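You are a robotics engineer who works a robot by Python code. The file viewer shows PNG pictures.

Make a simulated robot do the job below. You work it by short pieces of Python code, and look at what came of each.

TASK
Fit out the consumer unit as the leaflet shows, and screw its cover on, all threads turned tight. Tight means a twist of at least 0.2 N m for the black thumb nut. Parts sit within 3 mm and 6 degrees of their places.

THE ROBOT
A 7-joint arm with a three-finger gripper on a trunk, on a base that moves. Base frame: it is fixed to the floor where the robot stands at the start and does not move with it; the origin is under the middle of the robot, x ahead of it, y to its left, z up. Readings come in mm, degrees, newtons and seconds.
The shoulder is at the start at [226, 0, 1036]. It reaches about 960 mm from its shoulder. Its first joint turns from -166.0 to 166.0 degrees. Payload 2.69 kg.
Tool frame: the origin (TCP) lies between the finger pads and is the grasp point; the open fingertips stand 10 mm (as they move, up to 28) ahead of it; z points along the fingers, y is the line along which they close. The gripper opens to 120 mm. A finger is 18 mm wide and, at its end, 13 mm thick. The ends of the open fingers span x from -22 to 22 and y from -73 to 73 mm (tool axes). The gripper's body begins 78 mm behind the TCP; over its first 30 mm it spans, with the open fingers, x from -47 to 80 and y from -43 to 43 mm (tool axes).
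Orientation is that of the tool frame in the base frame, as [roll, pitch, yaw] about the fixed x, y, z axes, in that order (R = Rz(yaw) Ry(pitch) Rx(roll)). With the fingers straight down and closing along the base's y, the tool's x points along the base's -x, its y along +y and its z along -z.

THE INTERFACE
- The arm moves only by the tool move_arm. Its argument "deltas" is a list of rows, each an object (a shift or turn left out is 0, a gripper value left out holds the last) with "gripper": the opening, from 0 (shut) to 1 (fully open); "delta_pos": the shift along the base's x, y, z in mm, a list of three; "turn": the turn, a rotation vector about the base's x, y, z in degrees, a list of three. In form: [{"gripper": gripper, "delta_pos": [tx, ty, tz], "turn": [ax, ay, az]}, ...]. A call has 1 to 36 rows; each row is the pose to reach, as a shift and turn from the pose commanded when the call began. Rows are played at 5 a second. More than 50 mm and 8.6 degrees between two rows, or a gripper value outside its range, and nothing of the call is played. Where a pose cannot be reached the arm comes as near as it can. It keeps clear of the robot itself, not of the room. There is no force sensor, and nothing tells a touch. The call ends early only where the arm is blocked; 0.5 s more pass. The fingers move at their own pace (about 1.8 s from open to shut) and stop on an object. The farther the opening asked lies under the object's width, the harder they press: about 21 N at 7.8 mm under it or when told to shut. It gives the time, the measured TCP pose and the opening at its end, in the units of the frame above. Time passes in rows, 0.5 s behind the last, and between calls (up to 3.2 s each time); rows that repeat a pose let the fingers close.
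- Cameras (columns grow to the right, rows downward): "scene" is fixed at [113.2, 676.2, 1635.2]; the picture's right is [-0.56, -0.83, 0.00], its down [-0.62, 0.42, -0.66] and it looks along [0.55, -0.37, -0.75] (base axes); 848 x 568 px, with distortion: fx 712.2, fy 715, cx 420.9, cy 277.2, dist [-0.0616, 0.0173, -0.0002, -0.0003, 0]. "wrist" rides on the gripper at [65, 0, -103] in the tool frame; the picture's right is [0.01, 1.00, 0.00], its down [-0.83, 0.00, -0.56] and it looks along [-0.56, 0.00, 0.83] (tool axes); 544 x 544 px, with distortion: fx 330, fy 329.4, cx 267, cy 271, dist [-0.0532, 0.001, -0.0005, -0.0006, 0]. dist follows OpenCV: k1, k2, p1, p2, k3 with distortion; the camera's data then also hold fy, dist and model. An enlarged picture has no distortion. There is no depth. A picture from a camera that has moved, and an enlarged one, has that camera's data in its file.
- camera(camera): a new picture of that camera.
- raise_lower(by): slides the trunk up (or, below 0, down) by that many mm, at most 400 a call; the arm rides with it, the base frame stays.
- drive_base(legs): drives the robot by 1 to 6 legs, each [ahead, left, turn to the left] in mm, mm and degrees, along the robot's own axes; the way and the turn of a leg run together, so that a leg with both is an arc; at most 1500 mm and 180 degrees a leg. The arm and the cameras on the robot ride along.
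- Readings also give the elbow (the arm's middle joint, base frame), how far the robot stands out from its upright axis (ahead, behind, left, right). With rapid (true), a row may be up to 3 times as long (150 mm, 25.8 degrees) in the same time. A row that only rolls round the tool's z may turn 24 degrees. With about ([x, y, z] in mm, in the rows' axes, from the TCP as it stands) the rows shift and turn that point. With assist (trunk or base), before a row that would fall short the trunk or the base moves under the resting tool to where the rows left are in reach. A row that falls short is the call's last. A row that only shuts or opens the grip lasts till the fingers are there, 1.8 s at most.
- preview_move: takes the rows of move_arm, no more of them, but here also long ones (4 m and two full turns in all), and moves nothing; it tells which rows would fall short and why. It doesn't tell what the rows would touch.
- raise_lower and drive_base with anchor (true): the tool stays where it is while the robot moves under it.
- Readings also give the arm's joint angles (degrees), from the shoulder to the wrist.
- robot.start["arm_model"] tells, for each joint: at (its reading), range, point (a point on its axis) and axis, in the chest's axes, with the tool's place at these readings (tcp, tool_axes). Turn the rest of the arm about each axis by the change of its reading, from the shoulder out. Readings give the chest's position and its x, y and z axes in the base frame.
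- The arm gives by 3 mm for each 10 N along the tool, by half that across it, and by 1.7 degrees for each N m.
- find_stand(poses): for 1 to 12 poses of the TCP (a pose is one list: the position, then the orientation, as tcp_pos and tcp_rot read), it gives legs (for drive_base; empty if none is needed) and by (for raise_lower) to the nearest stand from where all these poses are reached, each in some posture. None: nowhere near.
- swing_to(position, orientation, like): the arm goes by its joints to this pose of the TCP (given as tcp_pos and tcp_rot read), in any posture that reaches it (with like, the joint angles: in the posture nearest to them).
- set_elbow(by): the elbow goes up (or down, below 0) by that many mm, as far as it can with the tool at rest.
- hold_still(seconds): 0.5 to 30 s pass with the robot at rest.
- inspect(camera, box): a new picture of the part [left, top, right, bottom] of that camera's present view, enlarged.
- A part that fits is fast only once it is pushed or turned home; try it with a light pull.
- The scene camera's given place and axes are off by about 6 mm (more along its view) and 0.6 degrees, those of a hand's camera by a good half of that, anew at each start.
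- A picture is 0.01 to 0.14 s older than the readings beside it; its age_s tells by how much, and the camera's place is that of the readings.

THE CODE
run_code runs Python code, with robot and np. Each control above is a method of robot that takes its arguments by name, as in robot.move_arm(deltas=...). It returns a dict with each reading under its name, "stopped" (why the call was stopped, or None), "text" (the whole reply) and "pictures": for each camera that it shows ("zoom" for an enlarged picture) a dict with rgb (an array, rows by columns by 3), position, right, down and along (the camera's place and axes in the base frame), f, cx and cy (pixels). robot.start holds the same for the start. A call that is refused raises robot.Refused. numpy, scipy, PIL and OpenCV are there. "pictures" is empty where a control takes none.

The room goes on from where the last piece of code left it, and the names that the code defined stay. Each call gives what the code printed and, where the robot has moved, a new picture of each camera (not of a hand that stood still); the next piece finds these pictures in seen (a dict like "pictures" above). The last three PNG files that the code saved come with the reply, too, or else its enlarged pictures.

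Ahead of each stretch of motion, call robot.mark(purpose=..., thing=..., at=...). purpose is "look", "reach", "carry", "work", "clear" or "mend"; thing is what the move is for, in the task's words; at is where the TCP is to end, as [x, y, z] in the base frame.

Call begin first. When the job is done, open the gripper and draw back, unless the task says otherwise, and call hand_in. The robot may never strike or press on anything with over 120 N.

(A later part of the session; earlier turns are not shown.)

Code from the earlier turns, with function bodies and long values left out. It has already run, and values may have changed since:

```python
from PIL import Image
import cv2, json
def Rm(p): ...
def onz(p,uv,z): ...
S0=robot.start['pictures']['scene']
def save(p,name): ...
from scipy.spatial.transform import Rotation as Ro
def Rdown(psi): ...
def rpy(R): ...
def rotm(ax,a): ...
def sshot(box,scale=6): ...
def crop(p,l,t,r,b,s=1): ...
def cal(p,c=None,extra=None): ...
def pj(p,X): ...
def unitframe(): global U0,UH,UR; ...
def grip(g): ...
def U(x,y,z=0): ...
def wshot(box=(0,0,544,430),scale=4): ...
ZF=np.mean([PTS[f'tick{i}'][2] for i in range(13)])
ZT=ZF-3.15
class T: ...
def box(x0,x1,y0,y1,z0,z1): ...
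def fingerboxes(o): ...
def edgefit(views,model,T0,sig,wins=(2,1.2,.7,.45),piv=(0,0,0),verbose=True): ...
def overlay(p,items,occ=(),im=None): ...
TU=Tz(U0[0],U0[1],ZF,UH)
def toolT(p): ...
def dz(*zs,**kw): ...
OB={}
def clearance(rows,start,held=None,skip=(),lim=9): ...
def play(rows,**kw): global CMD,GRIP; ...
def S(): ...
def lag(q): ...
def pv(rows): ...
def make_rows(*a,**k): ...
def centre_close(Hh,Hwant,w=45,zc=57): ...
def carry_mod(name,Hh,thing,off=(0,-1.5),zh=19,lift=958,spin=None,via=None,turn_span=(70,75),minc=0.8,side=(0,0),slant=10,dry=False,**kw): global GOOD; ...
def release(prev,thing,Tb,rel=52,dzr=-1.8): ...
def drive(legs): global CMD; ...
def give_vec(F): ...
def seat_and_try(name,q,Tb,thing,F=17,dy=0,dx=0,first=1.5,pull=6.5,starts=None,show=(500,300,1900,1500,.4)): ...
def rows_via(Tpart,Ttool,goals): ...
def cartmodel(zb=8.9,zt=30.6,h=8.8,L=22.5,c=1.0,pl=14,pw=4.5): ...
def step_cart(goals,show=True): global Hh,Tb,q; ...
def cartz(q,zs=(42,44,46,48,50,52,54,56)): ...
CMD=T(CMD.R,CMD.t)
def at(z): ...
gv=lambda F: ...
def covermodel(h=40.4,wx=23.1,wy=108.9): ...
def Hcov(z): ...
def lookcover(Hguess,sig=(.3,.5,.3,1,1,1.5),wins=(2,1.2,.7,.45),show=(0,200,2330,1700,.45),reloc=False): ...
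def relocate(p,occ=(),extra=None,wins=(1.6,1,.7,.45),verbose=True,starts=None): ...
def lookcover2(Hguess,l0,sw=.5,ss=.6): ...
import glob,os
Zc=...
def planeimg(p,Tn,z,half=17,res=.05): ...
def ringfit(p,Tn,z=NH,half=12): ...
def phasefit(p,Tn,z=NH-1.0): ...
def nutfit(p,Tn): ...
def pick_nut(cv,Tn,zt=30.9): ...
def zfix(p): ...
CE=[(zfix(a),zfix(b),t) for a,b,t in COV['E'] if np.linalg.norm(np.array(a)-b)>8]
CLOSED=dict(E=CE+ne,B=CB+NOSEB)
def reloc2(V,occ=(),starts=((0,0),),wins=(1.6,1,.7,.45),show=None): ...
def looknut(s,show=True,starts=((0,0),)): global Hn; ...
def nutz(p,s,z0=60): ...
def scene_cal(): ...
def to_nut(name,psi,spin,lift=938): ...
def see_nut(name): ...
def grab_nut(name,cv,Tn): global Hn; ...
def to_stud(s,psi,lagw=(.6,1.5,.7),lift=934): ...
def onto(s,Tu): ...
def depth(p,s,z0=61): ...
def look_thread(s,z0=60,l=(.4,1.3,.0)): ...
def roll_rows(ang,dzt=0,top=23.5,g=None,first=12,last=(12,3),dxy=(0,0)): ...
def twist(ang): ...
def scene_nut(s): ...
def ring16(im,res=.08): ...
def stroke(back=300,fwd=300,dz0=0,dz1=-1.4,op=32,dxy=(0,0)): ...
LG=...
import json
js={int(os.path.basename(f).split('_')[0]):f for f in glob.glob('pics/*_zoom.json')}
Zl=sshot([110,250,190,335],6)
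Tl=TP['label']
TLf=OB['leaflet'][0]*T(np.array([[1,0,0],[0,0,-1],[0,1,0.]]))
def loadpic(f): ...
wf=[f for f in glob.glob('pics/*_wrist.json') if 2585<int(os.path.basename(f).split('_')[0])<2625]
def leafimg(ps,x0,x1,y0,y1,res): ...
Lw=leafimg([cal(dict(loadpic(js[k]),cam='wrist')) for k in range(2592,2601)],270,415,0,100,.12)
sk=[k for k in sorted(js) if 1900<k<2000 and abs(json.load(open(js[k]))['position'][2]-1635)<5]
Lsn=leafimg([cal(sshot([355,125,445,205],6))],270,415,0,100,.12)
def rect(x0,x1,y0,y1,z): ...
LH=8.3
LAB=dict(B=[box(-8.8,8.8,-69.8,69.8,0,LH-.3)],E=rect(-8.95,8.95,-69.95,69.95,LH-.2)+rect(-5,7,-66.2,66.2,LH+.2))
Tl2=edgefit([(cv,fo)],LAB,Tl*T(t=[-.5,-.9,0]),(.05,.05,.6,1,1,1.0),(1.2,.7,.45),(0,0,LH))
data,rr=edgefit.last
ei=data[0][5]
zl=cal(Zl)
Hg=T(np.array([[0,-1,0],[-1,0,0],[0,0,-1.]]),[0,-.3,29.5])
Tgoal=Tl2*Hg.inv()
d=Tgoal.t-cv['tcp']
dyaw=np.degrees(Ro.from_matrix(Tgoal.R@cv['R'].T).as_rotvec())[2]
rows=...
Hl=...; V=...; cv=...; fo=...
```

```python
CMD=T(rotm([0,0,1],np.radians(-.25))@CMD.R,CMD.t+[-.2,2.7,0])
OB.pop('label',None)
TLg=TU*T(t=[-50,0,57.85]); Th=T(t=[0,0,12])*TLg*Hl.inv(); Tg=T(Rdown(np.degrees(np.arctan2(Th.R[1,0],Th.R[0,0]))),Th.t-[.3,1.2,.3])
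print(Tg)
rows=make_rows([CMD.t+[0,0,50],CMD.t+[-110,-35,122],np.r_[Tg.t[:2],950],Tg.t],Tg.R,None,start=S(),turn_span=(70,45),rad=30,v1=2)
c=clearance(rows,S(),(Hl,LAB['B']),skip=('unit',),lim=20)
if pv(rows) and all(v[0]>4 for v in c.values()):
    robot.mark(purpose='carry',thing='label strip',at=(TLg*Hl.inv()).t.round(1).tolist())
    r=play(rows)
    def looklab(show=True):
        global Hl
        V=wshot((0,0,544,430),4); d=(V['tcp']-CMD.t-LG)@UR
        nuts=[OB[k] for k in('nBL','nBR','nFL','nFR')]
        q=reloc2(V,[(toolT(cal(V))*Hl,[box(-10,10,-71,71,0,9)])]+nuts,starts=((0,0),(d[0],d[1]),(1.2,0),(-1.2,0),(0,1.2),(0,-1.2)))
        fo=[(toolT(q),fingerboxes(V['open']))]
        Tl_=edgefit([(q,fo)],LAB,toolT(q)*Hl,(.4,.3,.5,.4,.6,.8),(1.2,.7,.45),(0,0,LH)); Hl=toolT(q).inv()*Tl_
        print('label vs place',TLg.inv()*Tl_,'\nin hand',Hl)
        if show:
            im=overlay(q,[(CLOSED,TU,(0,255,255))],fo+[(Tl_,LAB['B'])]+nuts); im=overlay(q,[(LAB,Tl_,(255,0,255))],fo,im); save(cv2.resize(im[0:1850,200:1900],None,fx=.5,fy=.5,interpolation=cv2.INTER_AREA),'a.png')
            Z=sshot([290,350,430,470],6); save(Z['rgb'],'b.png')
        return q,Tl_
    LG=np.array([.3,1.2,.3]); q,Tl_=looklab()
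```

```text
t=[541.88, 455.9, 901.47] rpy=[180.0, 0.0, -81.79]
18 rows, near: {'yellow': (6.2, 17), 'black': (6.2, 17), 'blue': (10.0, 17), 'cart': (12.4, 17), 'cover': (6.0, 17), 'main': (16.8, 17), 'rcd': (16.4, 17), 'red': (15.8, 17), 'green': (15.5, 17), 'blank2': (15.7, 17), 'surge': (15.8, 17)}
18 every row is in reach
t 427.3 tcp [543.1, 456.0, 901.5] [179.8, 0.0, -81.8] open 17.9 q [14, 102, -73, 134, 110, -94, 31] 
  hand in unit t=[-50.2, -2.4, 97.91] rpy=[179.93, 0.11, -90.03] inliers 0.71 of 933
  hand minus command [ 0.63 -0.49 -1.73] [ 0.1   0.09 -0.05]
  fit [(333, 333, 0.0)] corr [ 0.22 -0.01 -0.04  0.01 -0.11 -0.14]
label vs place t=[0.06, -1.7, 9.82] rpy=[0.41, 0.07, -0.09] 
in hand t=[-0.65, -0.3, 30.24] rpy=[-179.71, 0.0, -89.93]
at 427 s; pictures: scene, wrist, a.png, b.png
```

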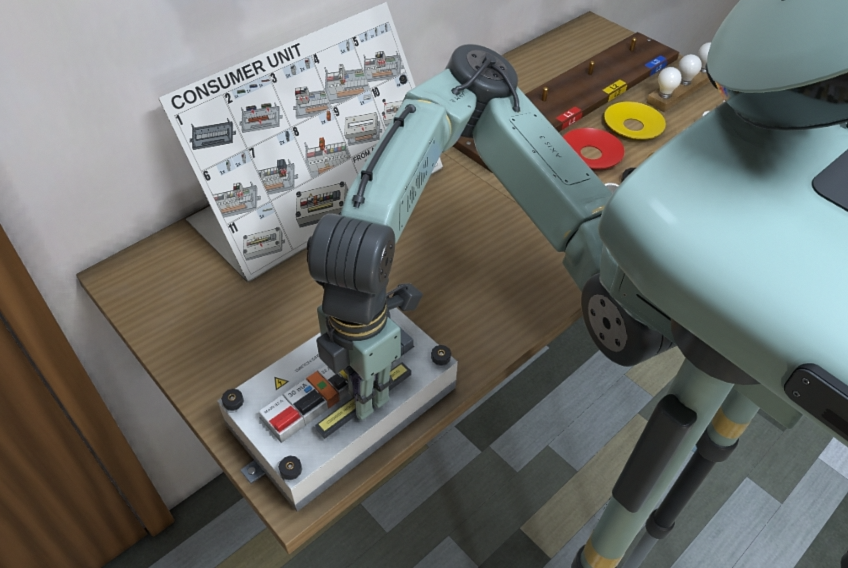

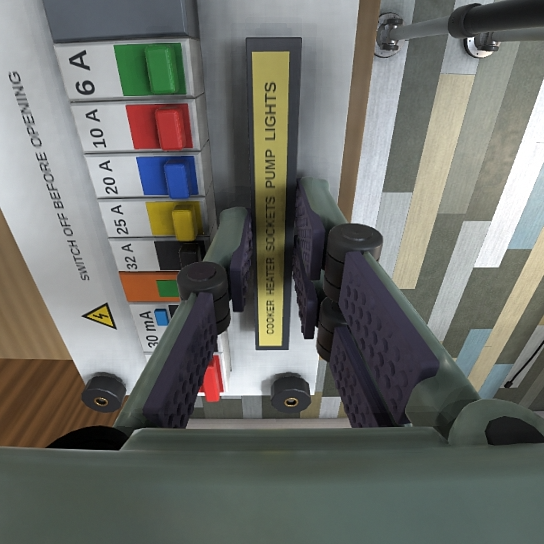

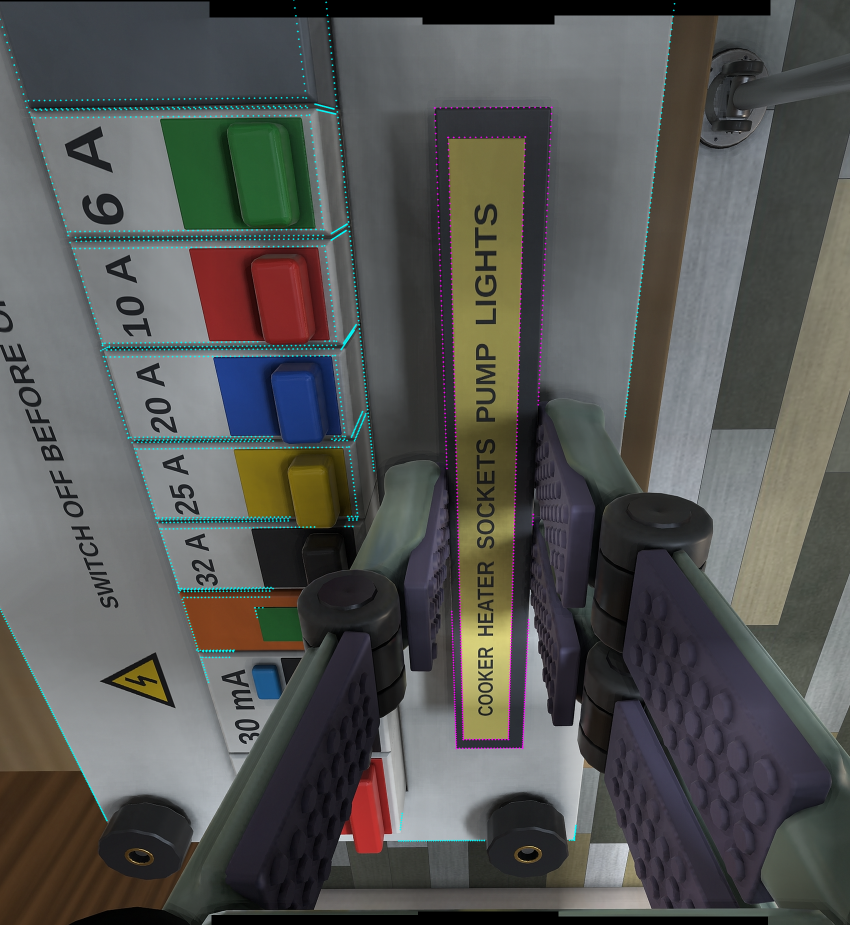

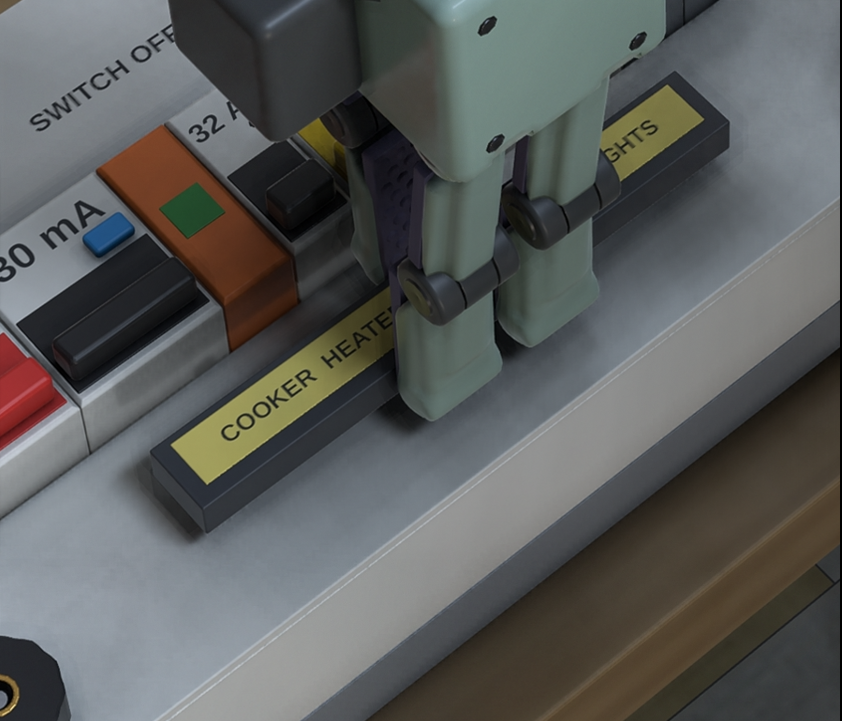

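```python
def stitched(ks):
    zs=[loadpic(js[k]) for k in ks]; big={k:zs[0][k] for k in('position','right','down','along')}
    return zs
# pegs from the un-occluded scene picture, in the frame given by the same closed-unit edges
z=cal(Zc); Tu_=edgefit([(z,[])],CLOSED,TU,[.01,.01,.05,.8,.8,.01],wins=(1.2,.7,.45)); C_=TU*Tu_.inv(); z['position']=C_(z['position']); z['right'],z['down'],z['along']=Rm(z)@C_.R.T
tl=[]
for py in (50,-50):
    u=pj(z,U(-50,py,ZF+60.5))[0]; cc=crop(z,int(u[0]-25),int(u[1]-25),int(u[0]+25),int(u[1]+25),8); im=cc['rgb'].copy()
    for zz,rr_,co in ((57.85,2.5,(0,255,0)),(63.35,1.6,(255,0,0))):
        a=np.linspace(0,2*np.pi,24)
        for p_ in pj(cc,TU(np.c_[-50+rr_*np.cos(a),py+rr_*np.sin(a),a*0+zz])): cv2.circle(im,(int(round(p_[0])),int(round(p_[1]))),1,co,-1)
    tl.append(im)
save(np.hstack(tl),'a.png')
def scenelab(Tl_,zfix=True):
    z=cal(sshot([200,270,470,520],5)); arm=[(T(CMD.R,CMD.t),fingerboxes(20)+[box(-70,95,-50,50,-300,-78)])]; nuts=[OB[k] for k in('nBL','nBR','nFL','nFR')]
    Tu_=edgefit([(z,arm+nuts+[(Tl_,LAB['B'])])],CLOSED,TU,[.01,.01,.05,.8,.8,.01],wins=(1.2,.7,.45),verbose=False); C_=TU*Tu_.inv(); z['position']=C_(z['position']); z['right'],z['down'],z['along']=Rm(z)@C_.R.T
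    Ts=edgefit([(z,arm)],LAB,Tl_,[.2,.1,.4,1,1,.02 if zfix else 1],(1.2,.7,.45),(0,0,LH)); print('scene: label vs place',TLg.inv()*Ts); return z,Ts
z2,Ts=scenelab(Tl_)
V=wshot((0,0,544,430),4); qa=cal(V); o=[(toolT(qa),fingerboxes(18)),(toolT(qa)*Hl,[box(-10,10,-71,71,0,9)])]+[OB[k] for k in('nBL','nBR','nFL','nFR')]
Tc_=edgefit([(q,o)],dict(E=CE,B=CLOSED['B']),TU,[.05,.05,.15,.6,.6,.3],(.8,.45),piv=(-50,0,60)); print('cover only: label vs place',(Tc_*T(t=[-50,0,57.85])).inv()*Tl_)
```

```text
fit [(2275, 2429, 0.13)] corr [-0.   -0.   -0.03  0.6  -0.14  0.  ]
  fit [(152, 153, 0.1)] corr [-0.03 -0.02  0.01  0.16  0.15  0.  ]
scene: label vs place t=[0.22, -1.55, 9.82] rpy=[0.38, 0.05, -0.08]
  fit [(213, 222, 0.06)] corr [ 0.02  0.03 -0.01  0.02 -0.1  -0.03]
cover only: label vs place t=[0.03, -1.6, 9.85] rpy=[0.38, 0.03, -0.08]
at 427 s; pictures: a.png
```

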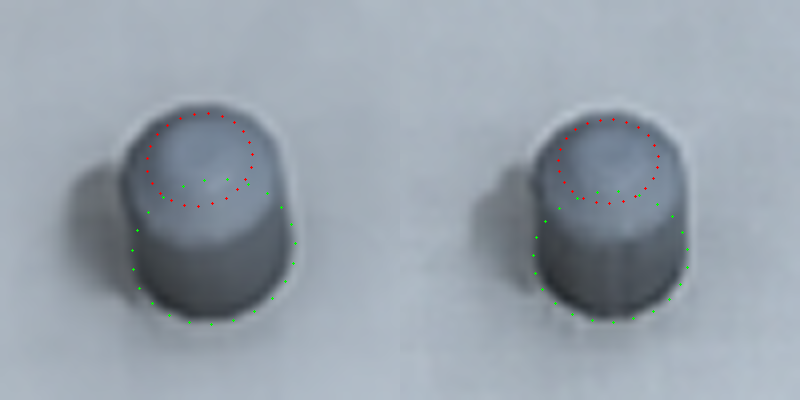

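```python
G1=TLg*T(t=[0,-.15,8.2]); G2=TLg*T(t=[0,-.15,6.6])
Tp_=Tl_*T(t=[.05,.05,0])
rows=rows_via(Tp_,toolT(q),[G1,G2]); print(rows)
LG=q['tcp']-CMD.t
r=play(rows); q,Tl_=looklab(); z2,Ts=scenelab(Tl_)
```

```text
[{'delta_pos': [-0.38, 1.67, -1.62], 'turn': [-0.392, -0.123, 0.092]}, {'delta_pos': [-0.38, 1.67, -3.22], 'turn': [-0.392, -0.123, 0.092]}]
t 427.9 tcp [542.6, 457.9, 898.7] [-179.7, -0.3, -81.9] open 17.9 q [13, 102, -74, 134, 110, -94, 31] 
  hand in unit t=[-49.87, -0.07, 96.77] rpy=[-179.6, -0.27, -89.96] inliers 0.73 of 935
  hand minus command [1.01 0.21 0.35] [ 0.18 -0.32 -0.08]
  fit [(333, 333, 0.0)] corr [ 0.09 -0.01 -0.    0.01 -0.02 -0.09]
label vs place t=[0.65, 0.43, 8.59] rpy=[0.12, -0.42, -0.03] 
in hand t=[-0.64, -0.31, 30.33] rpy=[-179.61, 0.01, -89.93]
  fit [(147, 148, 0.03)] corr [-0.05 -0.02 -0.02  0.28  0.32  0.  ]
scene: label vs place t=[0.94, 0.75, 8.6] rpy=[0.06, -0.43, -0.05]
at 428 s; pictures: scene, wrist, a.png, b.png
```

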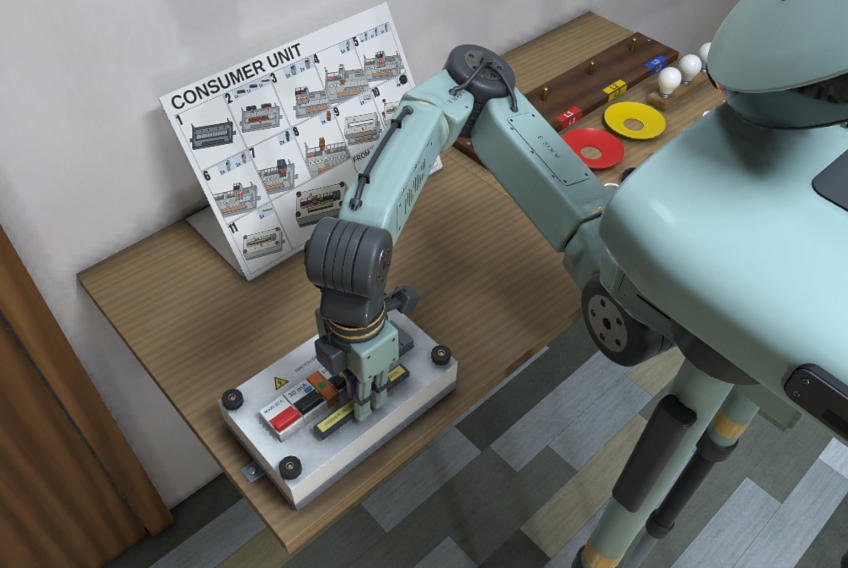

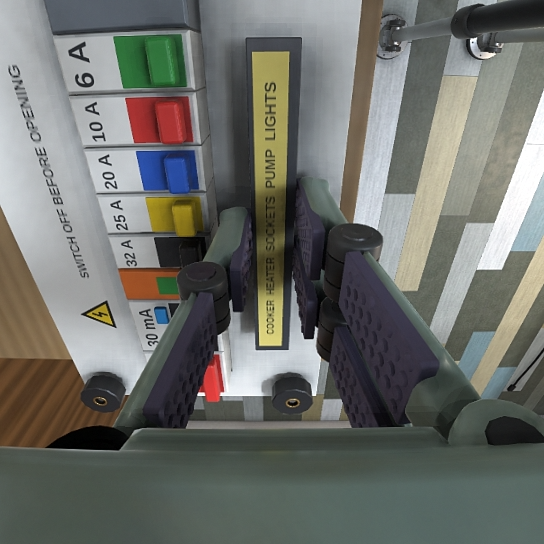

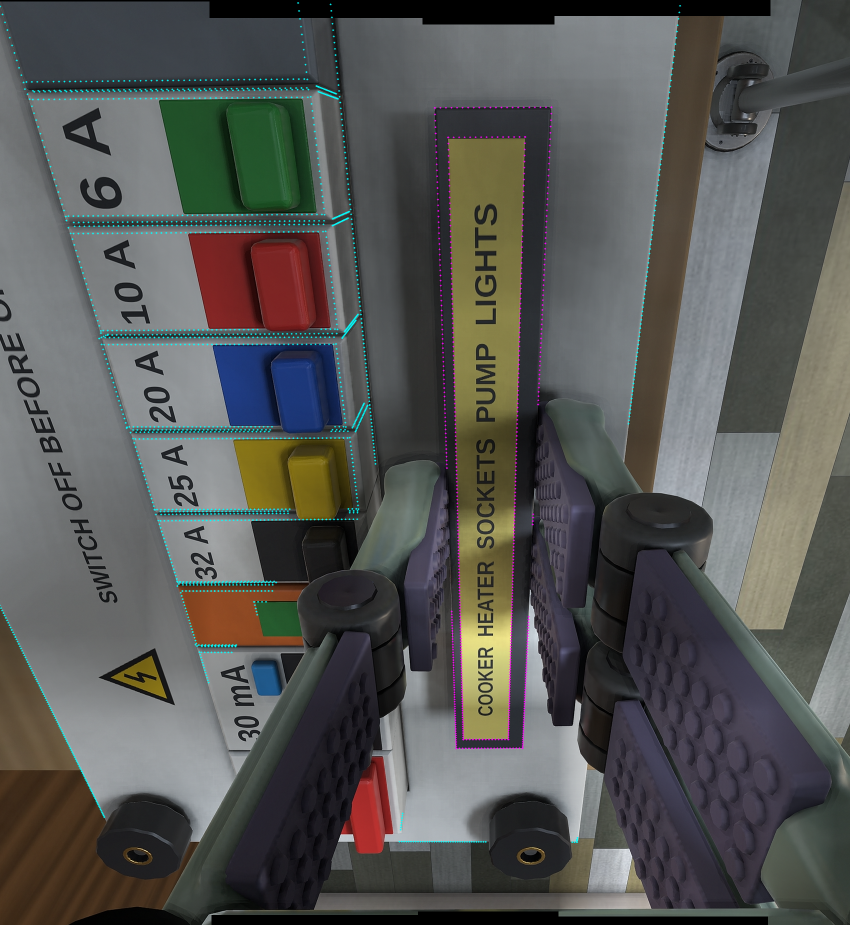

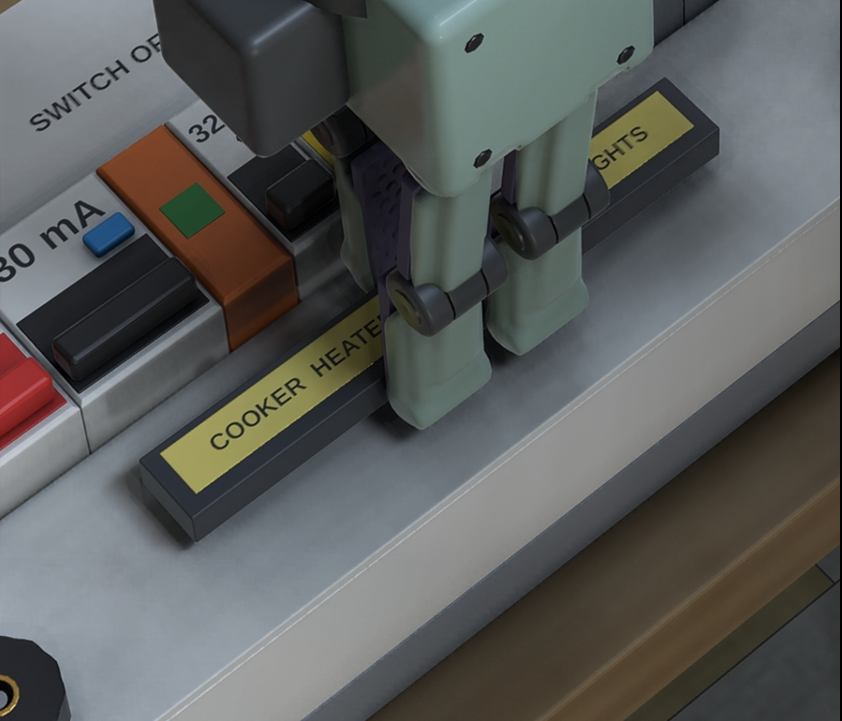

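```python
d=UR@np.array([-.6,-.4,0]); tv=(UR@np.array([0,.15,0])).tolist()
LG=q['tcp']-CMD.t
r=play([dict(delta_pos=[d[0],d[1],z_],turn=tv) for z_ in (-1.4,-2.2)]); q,Tl_=looklab(False); z2,Ts=scenelab(Tl_); save(crop(z2,450,400,1200,1000),'b.png')
```

```text
t 428.6 tcp [542.5, 456.9, 896.8] [-179.7, -0.4, -81.8] open 17.9 q [13, 102, -74, 134, 110, -94, 31] 
  hand in unit t=[-50.92, -0.8, 93.87] rpy=[-179.68, -0.23, -90.02] inliers 0.72 of 944
  hand minus command [ 0.61 -0.19 -0.35] [ 0.23 -0.37 -0.14]
  fit [(333, 333, 0.0)] corr [ 0.06 -0.01 -0.01 -0.   -0.    0.  ]
label vs place t=[-0.45, -0.27, 5.69] rpy=[0.22, -0.34, -0.09] 
in hand t=[-0.65, -0.31, 30.33] rpy=[-179.55, 0.02, -89.93]
  fit [(150, 150, 0.12)] corr [-0.08 -0.02  0.08  0.18  0.13  0.  ]
scene: label vs place t=[-0.27, -0.15, 5.69] rpy=[0.14, -0.36, -0.01]
at 429 s; pictures: scene, wrist, b.png
```

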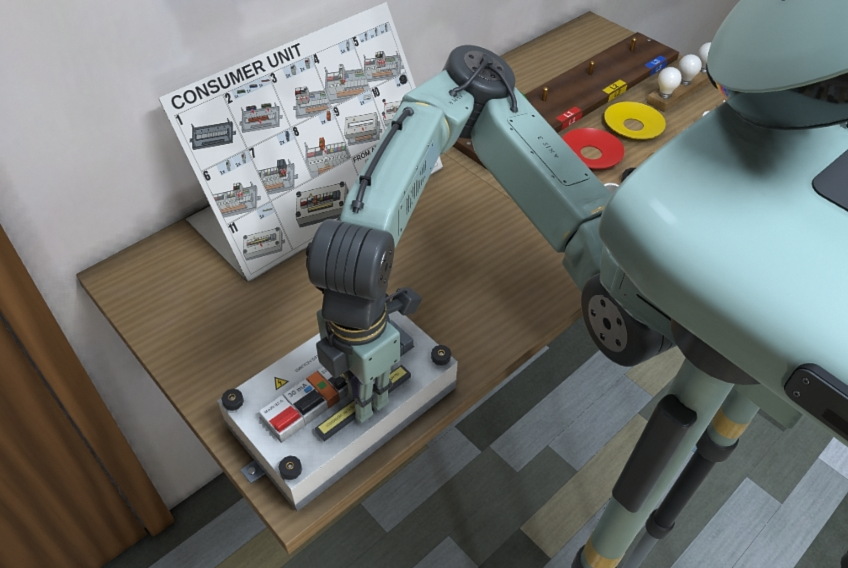

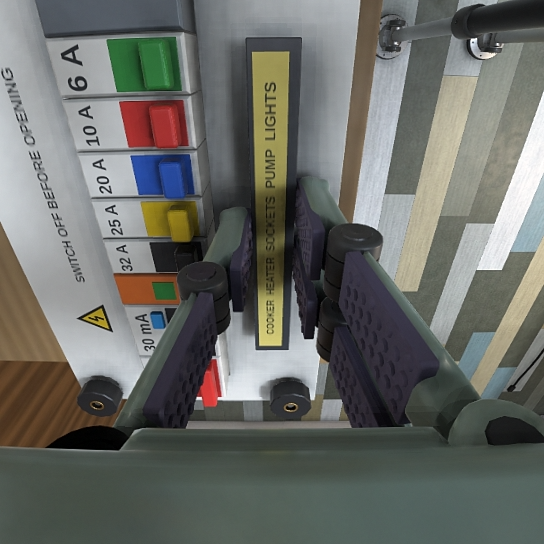

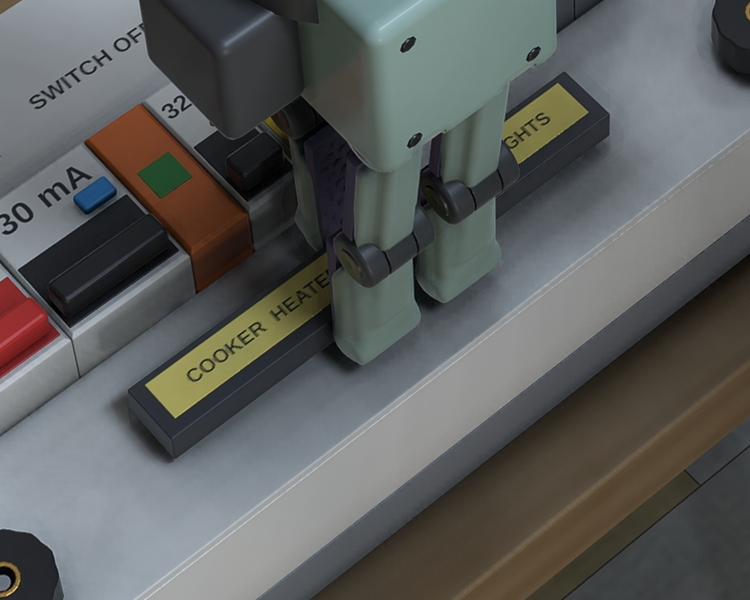

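```python
robot.mark(purpose='work',thing='label strip',at=(TLg*Hl.inv()).t.round(1).tolist())
d=UR@np.array([.15,.1,0]); LG=q['tcp']-CMD.t
r=play([dict(delta_pos=[d[0],d[1],z_]) for z_ in (-1.0,-2.3,-3.6)]); q,Tl_=looklab(False); z2,Ts=scenelab(Tl_); save(crop(z2,450,400,1200,1000),'b.png')
```

```text
t 429.4 tcp [540.8, 456.7, 892.8] [-179.8, -0.4, -81.8] open 17.9 q [13, 102, -74, 134, 109, -93, 31] 
  hand in unit t=[-50.73, -0.45, 90.79] rpy=[-179.75, -0.3, -90.02] inliers 0.69 of 926
  hand minus command [0.61 0.06 0.17] [ 0.16 -0.32 -0.14]
  fit [(333, 333, 0.01)] corr [-0.04 -0.02  0.01  0.01 -0.01  0.05]
label vs place t=[-0.27, 0.02, 2.66] rpy=[0.11, -0.29, -0.08] 
in hand t=[-0.63, -0.32, 30.27] rpy=[-179.59, 0.04, -89.93]
  fit [(150, 151, 0.02)] corr [-0.03 -0.02  0.05  0.09  0.22  0.  ]
scene: label vs place t=[-0.18, 0.24, 2.67] rpy=[0.08, -0.31, -0.03]
at 429 s; pictures: scene, wrist, b.png
```

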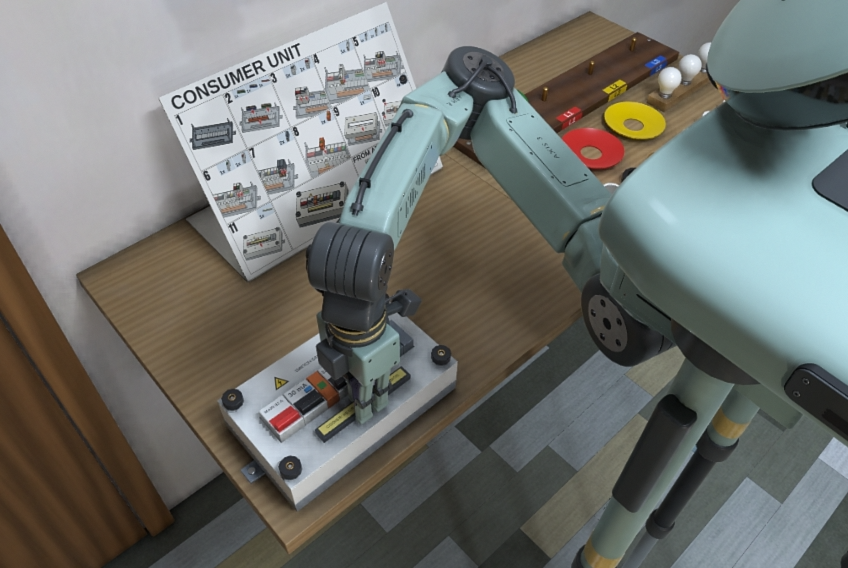

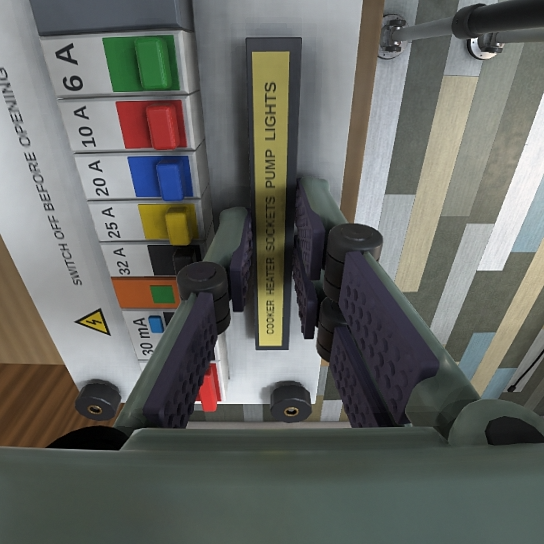

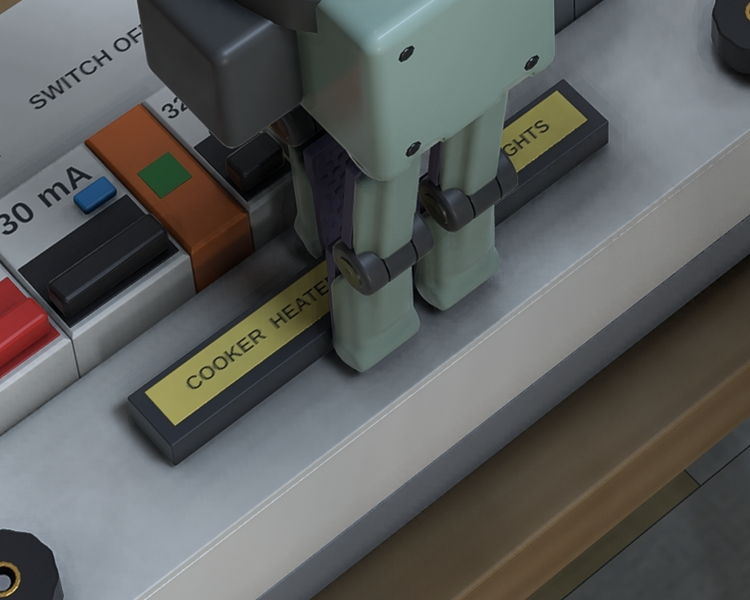

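```python
LG=q['tcp']-CMD.t+[0,0,6]
r=dz(-2.4,-4.8,-7,-8.7); q,Tl_=looklab(False); z2,Ts=scenelab(Tl_); save(crop(z2,450,400,1200,1000),'b.png')
```

```text
t 430.4 tcp [541.0, 456.4, 892.3] [-179.7, -0.2, -81.9] open 17.9 q [13, 101, -75, 134, 109, -93, 31] 
  hand in unit t=[-50.6, -0.72, 89.25] rpy=[-179.59, -0.2, -90.06] inliers 0.73 of 915
  hand minus command [ 0.78 -0.18  7.33] [ 0.27 -0.46 -0.18]
  fit [(333, 333, 0.01)] corr [-0.04  0.01  0.01  0.03  0.    0.1 ]
label vs place t=[-0.03, -0.2, 1.23] rpy=[0.17, -0.44, -0.11] 
in hand t=[-0.63, -0.36, 30.18] rpy=[-179.63, 0.03, -89.95]
  fit [(138, 139, 0.01)] corr [-0.05 -0.01  0.07  0.24  0.26  0.  ]
scene: label vs place t=[0.21, 0.05, 1.23] rpy=[0.12, -0.45, -0.05]
at 430 s; pictures: scene, wrist, b.png
```

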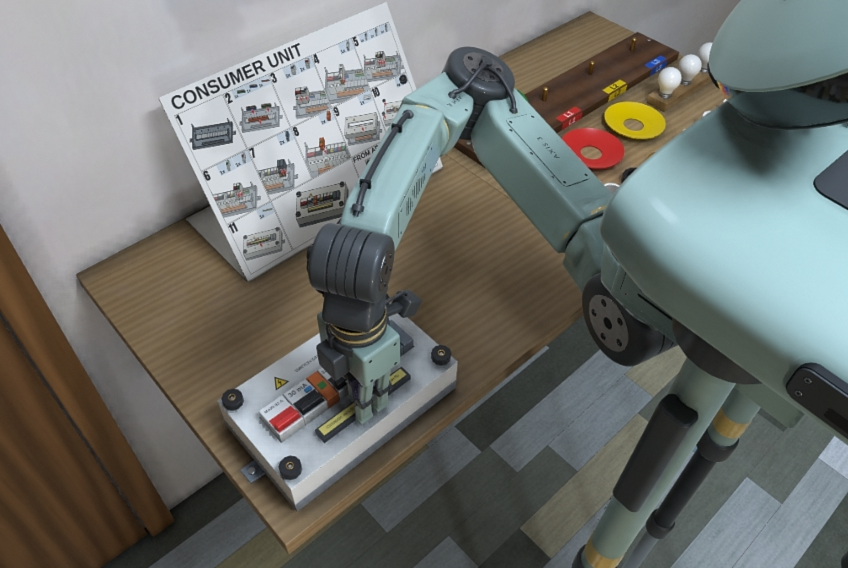

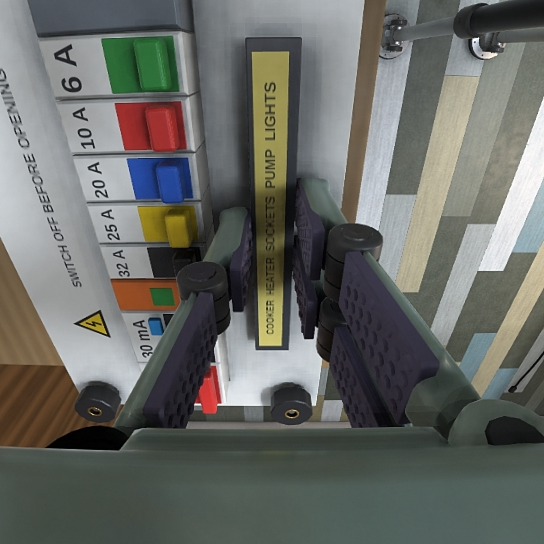

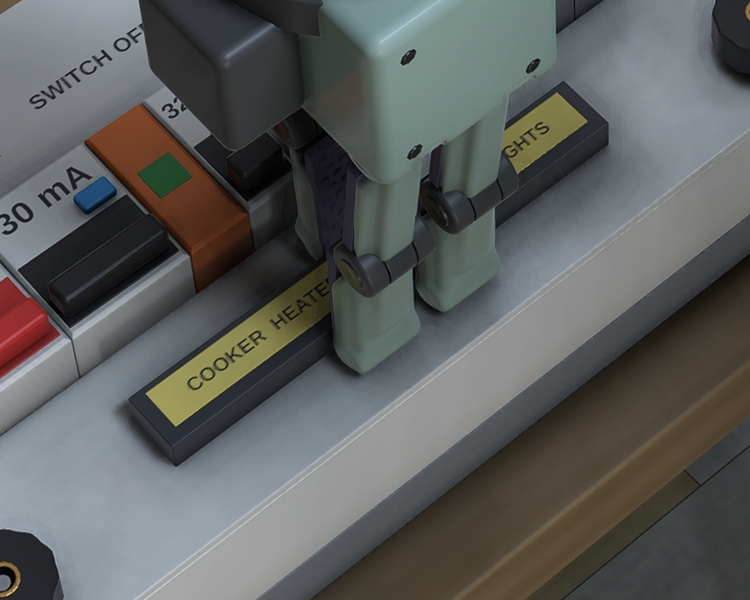

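```python
LG=np.array([.7,0,-1.3])
r=dz(4,7.5,8.9); q,Tl_=looklab(False); z2,Ts=scenelab(Tl_); save(crop(z2,450,400,1200,1000),'b.png')
```

```text
t 431.3 tcp [541.1, 456.5, 892.3] [-179.6, -0.5, -82.0] open 17.9 q [13, 101, -74, 134, 109, -93, 32] 
  hand in unit t=[-50.53, -0.73, 89.44] rpy=[-179.66, -0.3, -90.03] inliers 0.69 of 917
  hand minus command [ 0.85 -0.19 -1.39] [ 0.16 -0.4  -0.15]
  fit [(333, 333, 0.01)] corr [-0.04  0.   -0.   -0.01  0.01  0.04]
label vs place t=[-0.01, -0.26, 1.45] rpy=[0.03, -0.36, -0.08] 
in hand t=[-0.63, -0.34, 30.14] rpy=[-179.67, 0.03, -89.94]
  fit [(150, 151, 0.0)] corr [-0.03 -0.01  0.02  0.12  0.21  0.  ]
scene: label vs place t=[0.12, -0.06, 1.45] rpy=[-0.0, -0.37, -0.06]
at 431 s; pictures: scene, wrist, b.png
```

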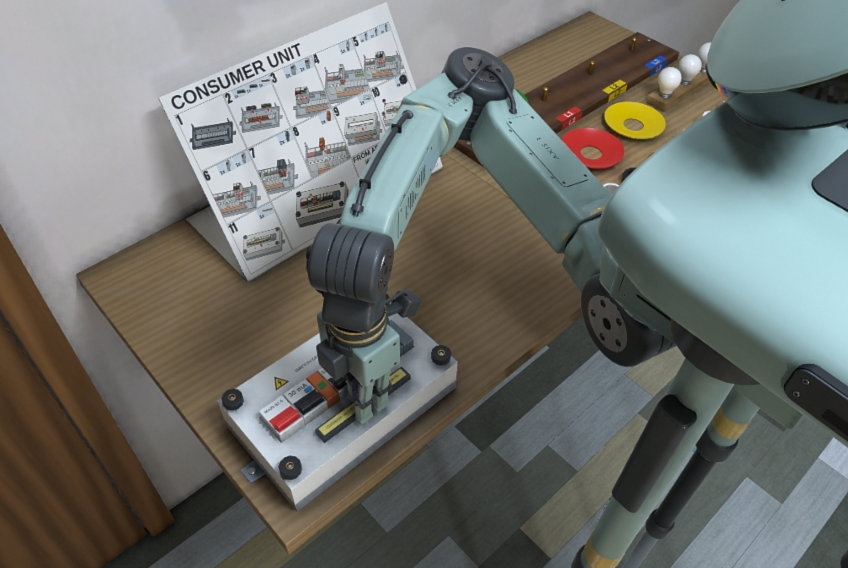

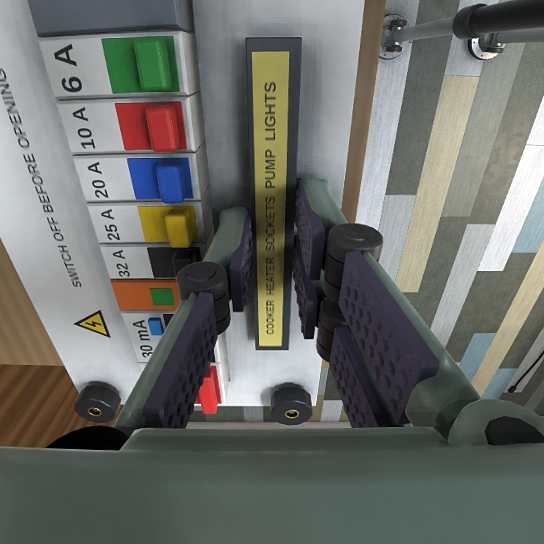

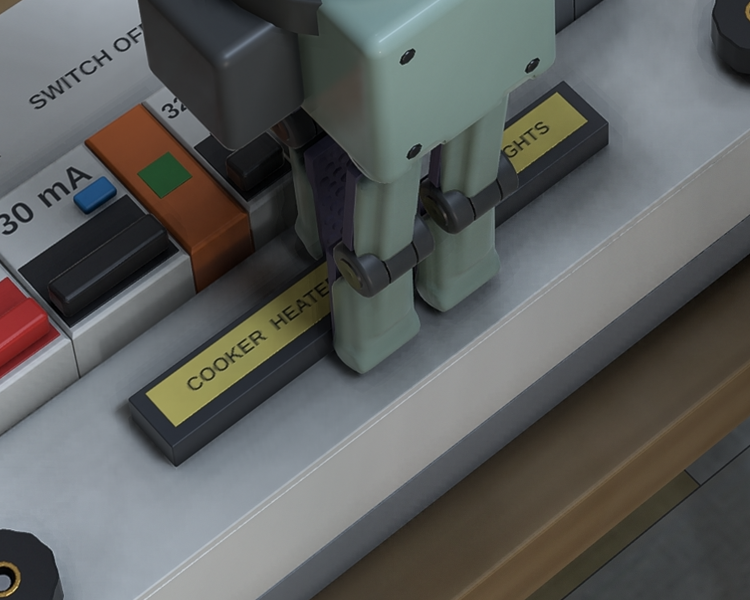

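```python
robot.mark(purpose='clear',thing='label strip',at=(CMD.t+[-25,0,95]).round(1).tolist())
r=grip(23); LG=np.array([.7,0,0]); q,Tl_=looklab(False); z2,Ts=scenelab(Tl_); save(crop(z2,450,400,1200,1000),'b.png')
```

```text
t 432.0 tcp [540.9, 456.8, 892.7] [179.9, -0.4, -82.0] open 22.6 q [13, 101, -74, 134, 109, -94, 31] 
  hand in unit t=[-50.48, -0.42, 90.11] rpy=[179.86, -0.35, -90.07] inliers 0.74 of 918
  hand minus command [ 0.86  0.13 -0.71] [ 0.05  0.06 -0.19]
  fit [(386, 386, 0.04)] corr [ 0.03 -0.03  0.03  0.07 -0.25 -0.83]
label vs place t=[-0.13, -0.21, 1.29] rpy=[0.01, 0.08, -0.1] 
in hand t=[-0.39, -0.42, 30.97] rpy=[-179.64, 0.06, -89.97]
  fit [(151, 151, 0.01)] corr [-0.07 -0.01 -0.03  0.24  0.24  0.  ]
scene: label vs place t=[0.11, 0.01, 1.29] rpy=[-0.06, 0.06, -0.13]
at 432 s; pictures: scene, wrist, b.png
```

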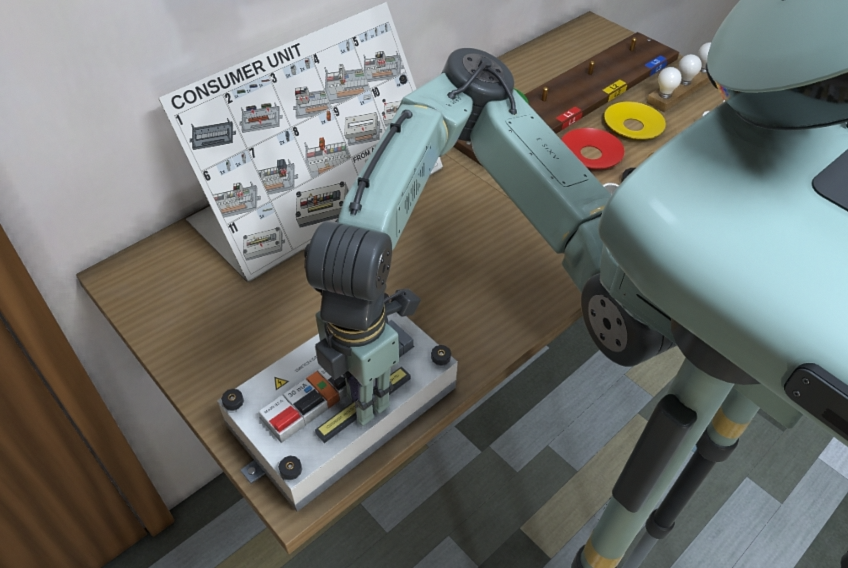

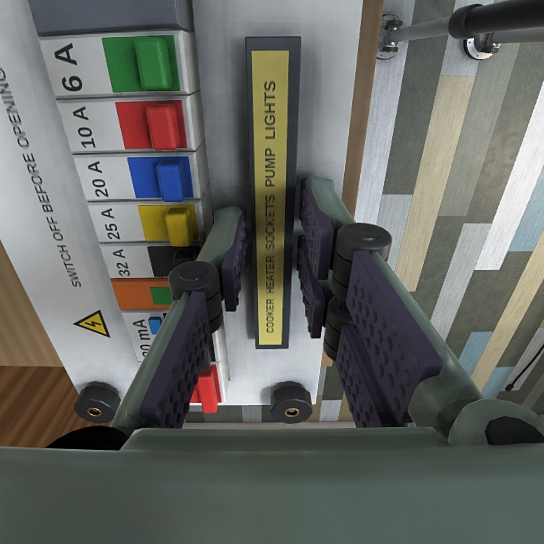

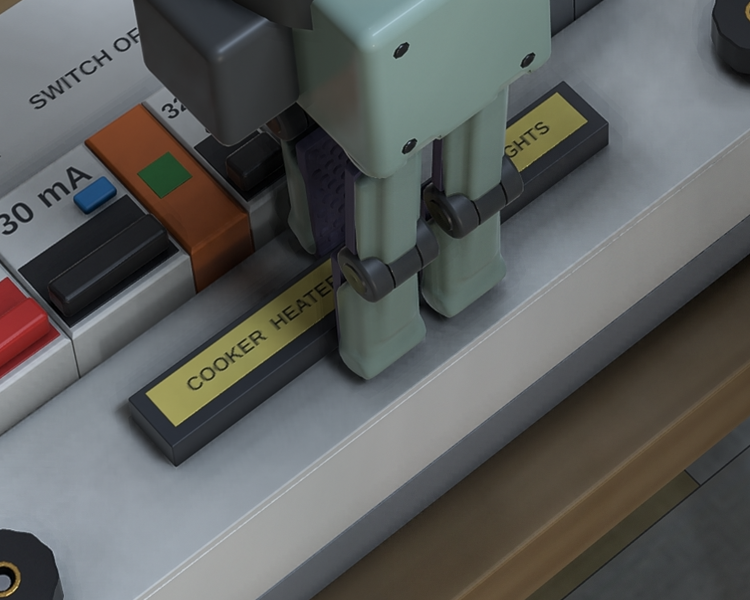

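```python
OB['label']=(TLg*T(t=[0,0,1]),LAB['B'])
rows=make_rows([CMD.t+[0,0,55],CMD.t+[-45,25,120]],None,110,start=S(),grip_span=(42,10),rad=25,v=34,v1=4)
c=clearance(rows,S(),skip=('unit',),lim=10)
if pv(rows) and all(v[0]>1.5 for v in c.values()):
    robot.mark(purpose='clear',thing='label strip',at=(CMD.t+[-45,25,120]).round(1).tolist())
    r=play(rows)
    W=wshot((0,0,544,430),3); save(cv2.resize(W['rgb'],None,fx=.7,fy=.7,interpolation=cv2.INTER_AREA),'a.png')
    Zf=sshot([200,270,470,520],5); save(cv2.resize(Zf['rgb'],None,fx=.8,fy=.8,interpolation=cv2.INTER_AREA),'b.png')
    now=seen['scene']['rgb'] if False else robot.camera(camera='scene')['pictures']['scene']['rgb']
    save(np.vstack([S0['rgb'],now]),'c.png')
```

```text
7 rows, near: {'black': (4.3, 0), 'yellow': (4.2, 0), 'blue': (9.9, 0), 'cover': (9.1, 0), 'label': (1.3, 0)}
7 every row is in reach
at 432 s; pictures: scene, wrist
```

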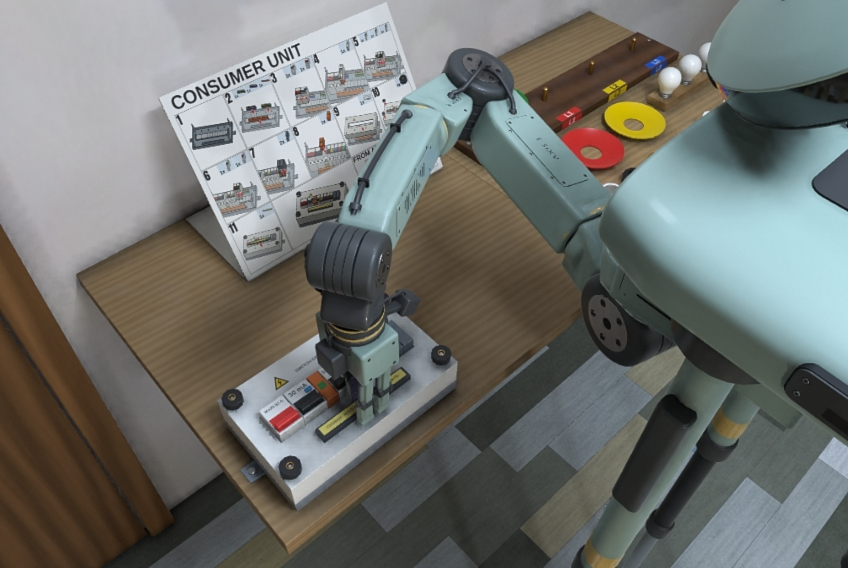

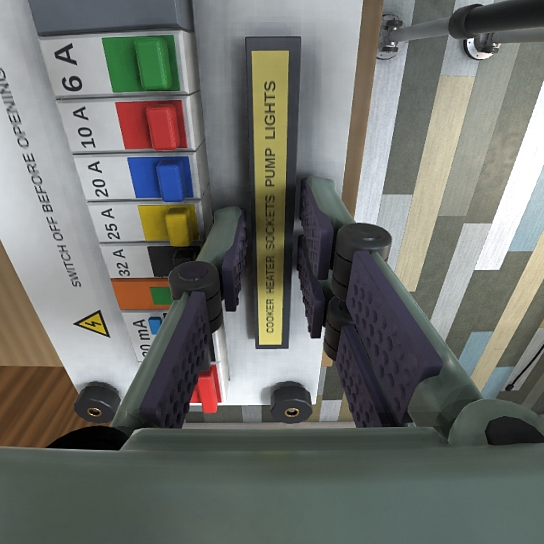

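```python
robot.mark(purpose='clear',thing='label strip',at=(CMD.t+[-45,25,120]).round(1).tolist())
r=play(rows)
W=wshot((0,0,544,430),3); save(cv2.resize(W['rgb'],None,fx=.7,fy=.7,interpolation=cv2.INTER_AREA),'a.png')
Zf=sshot([200,270,470,520],5); save(cv2.resize(Zf['rgb'],None,fx=.8,fy=.8,interpolation=cv2.INTER_AREA),'b.png')
now=robot.camera(camera='scene')['pictures']['scene']['rgb']
save(np.vstack([S0['rgb'],now]),'c.png')
```

```text
t 433.9 tcp [497.2, 482.7, 1013.5] [-179.9, -0.4, -81.8] open 109.9 q [5, 113, -62, 123, 125, -100, 35]
at 434 s; pictures: scene, wrist, a.png, b.png, c.png
```

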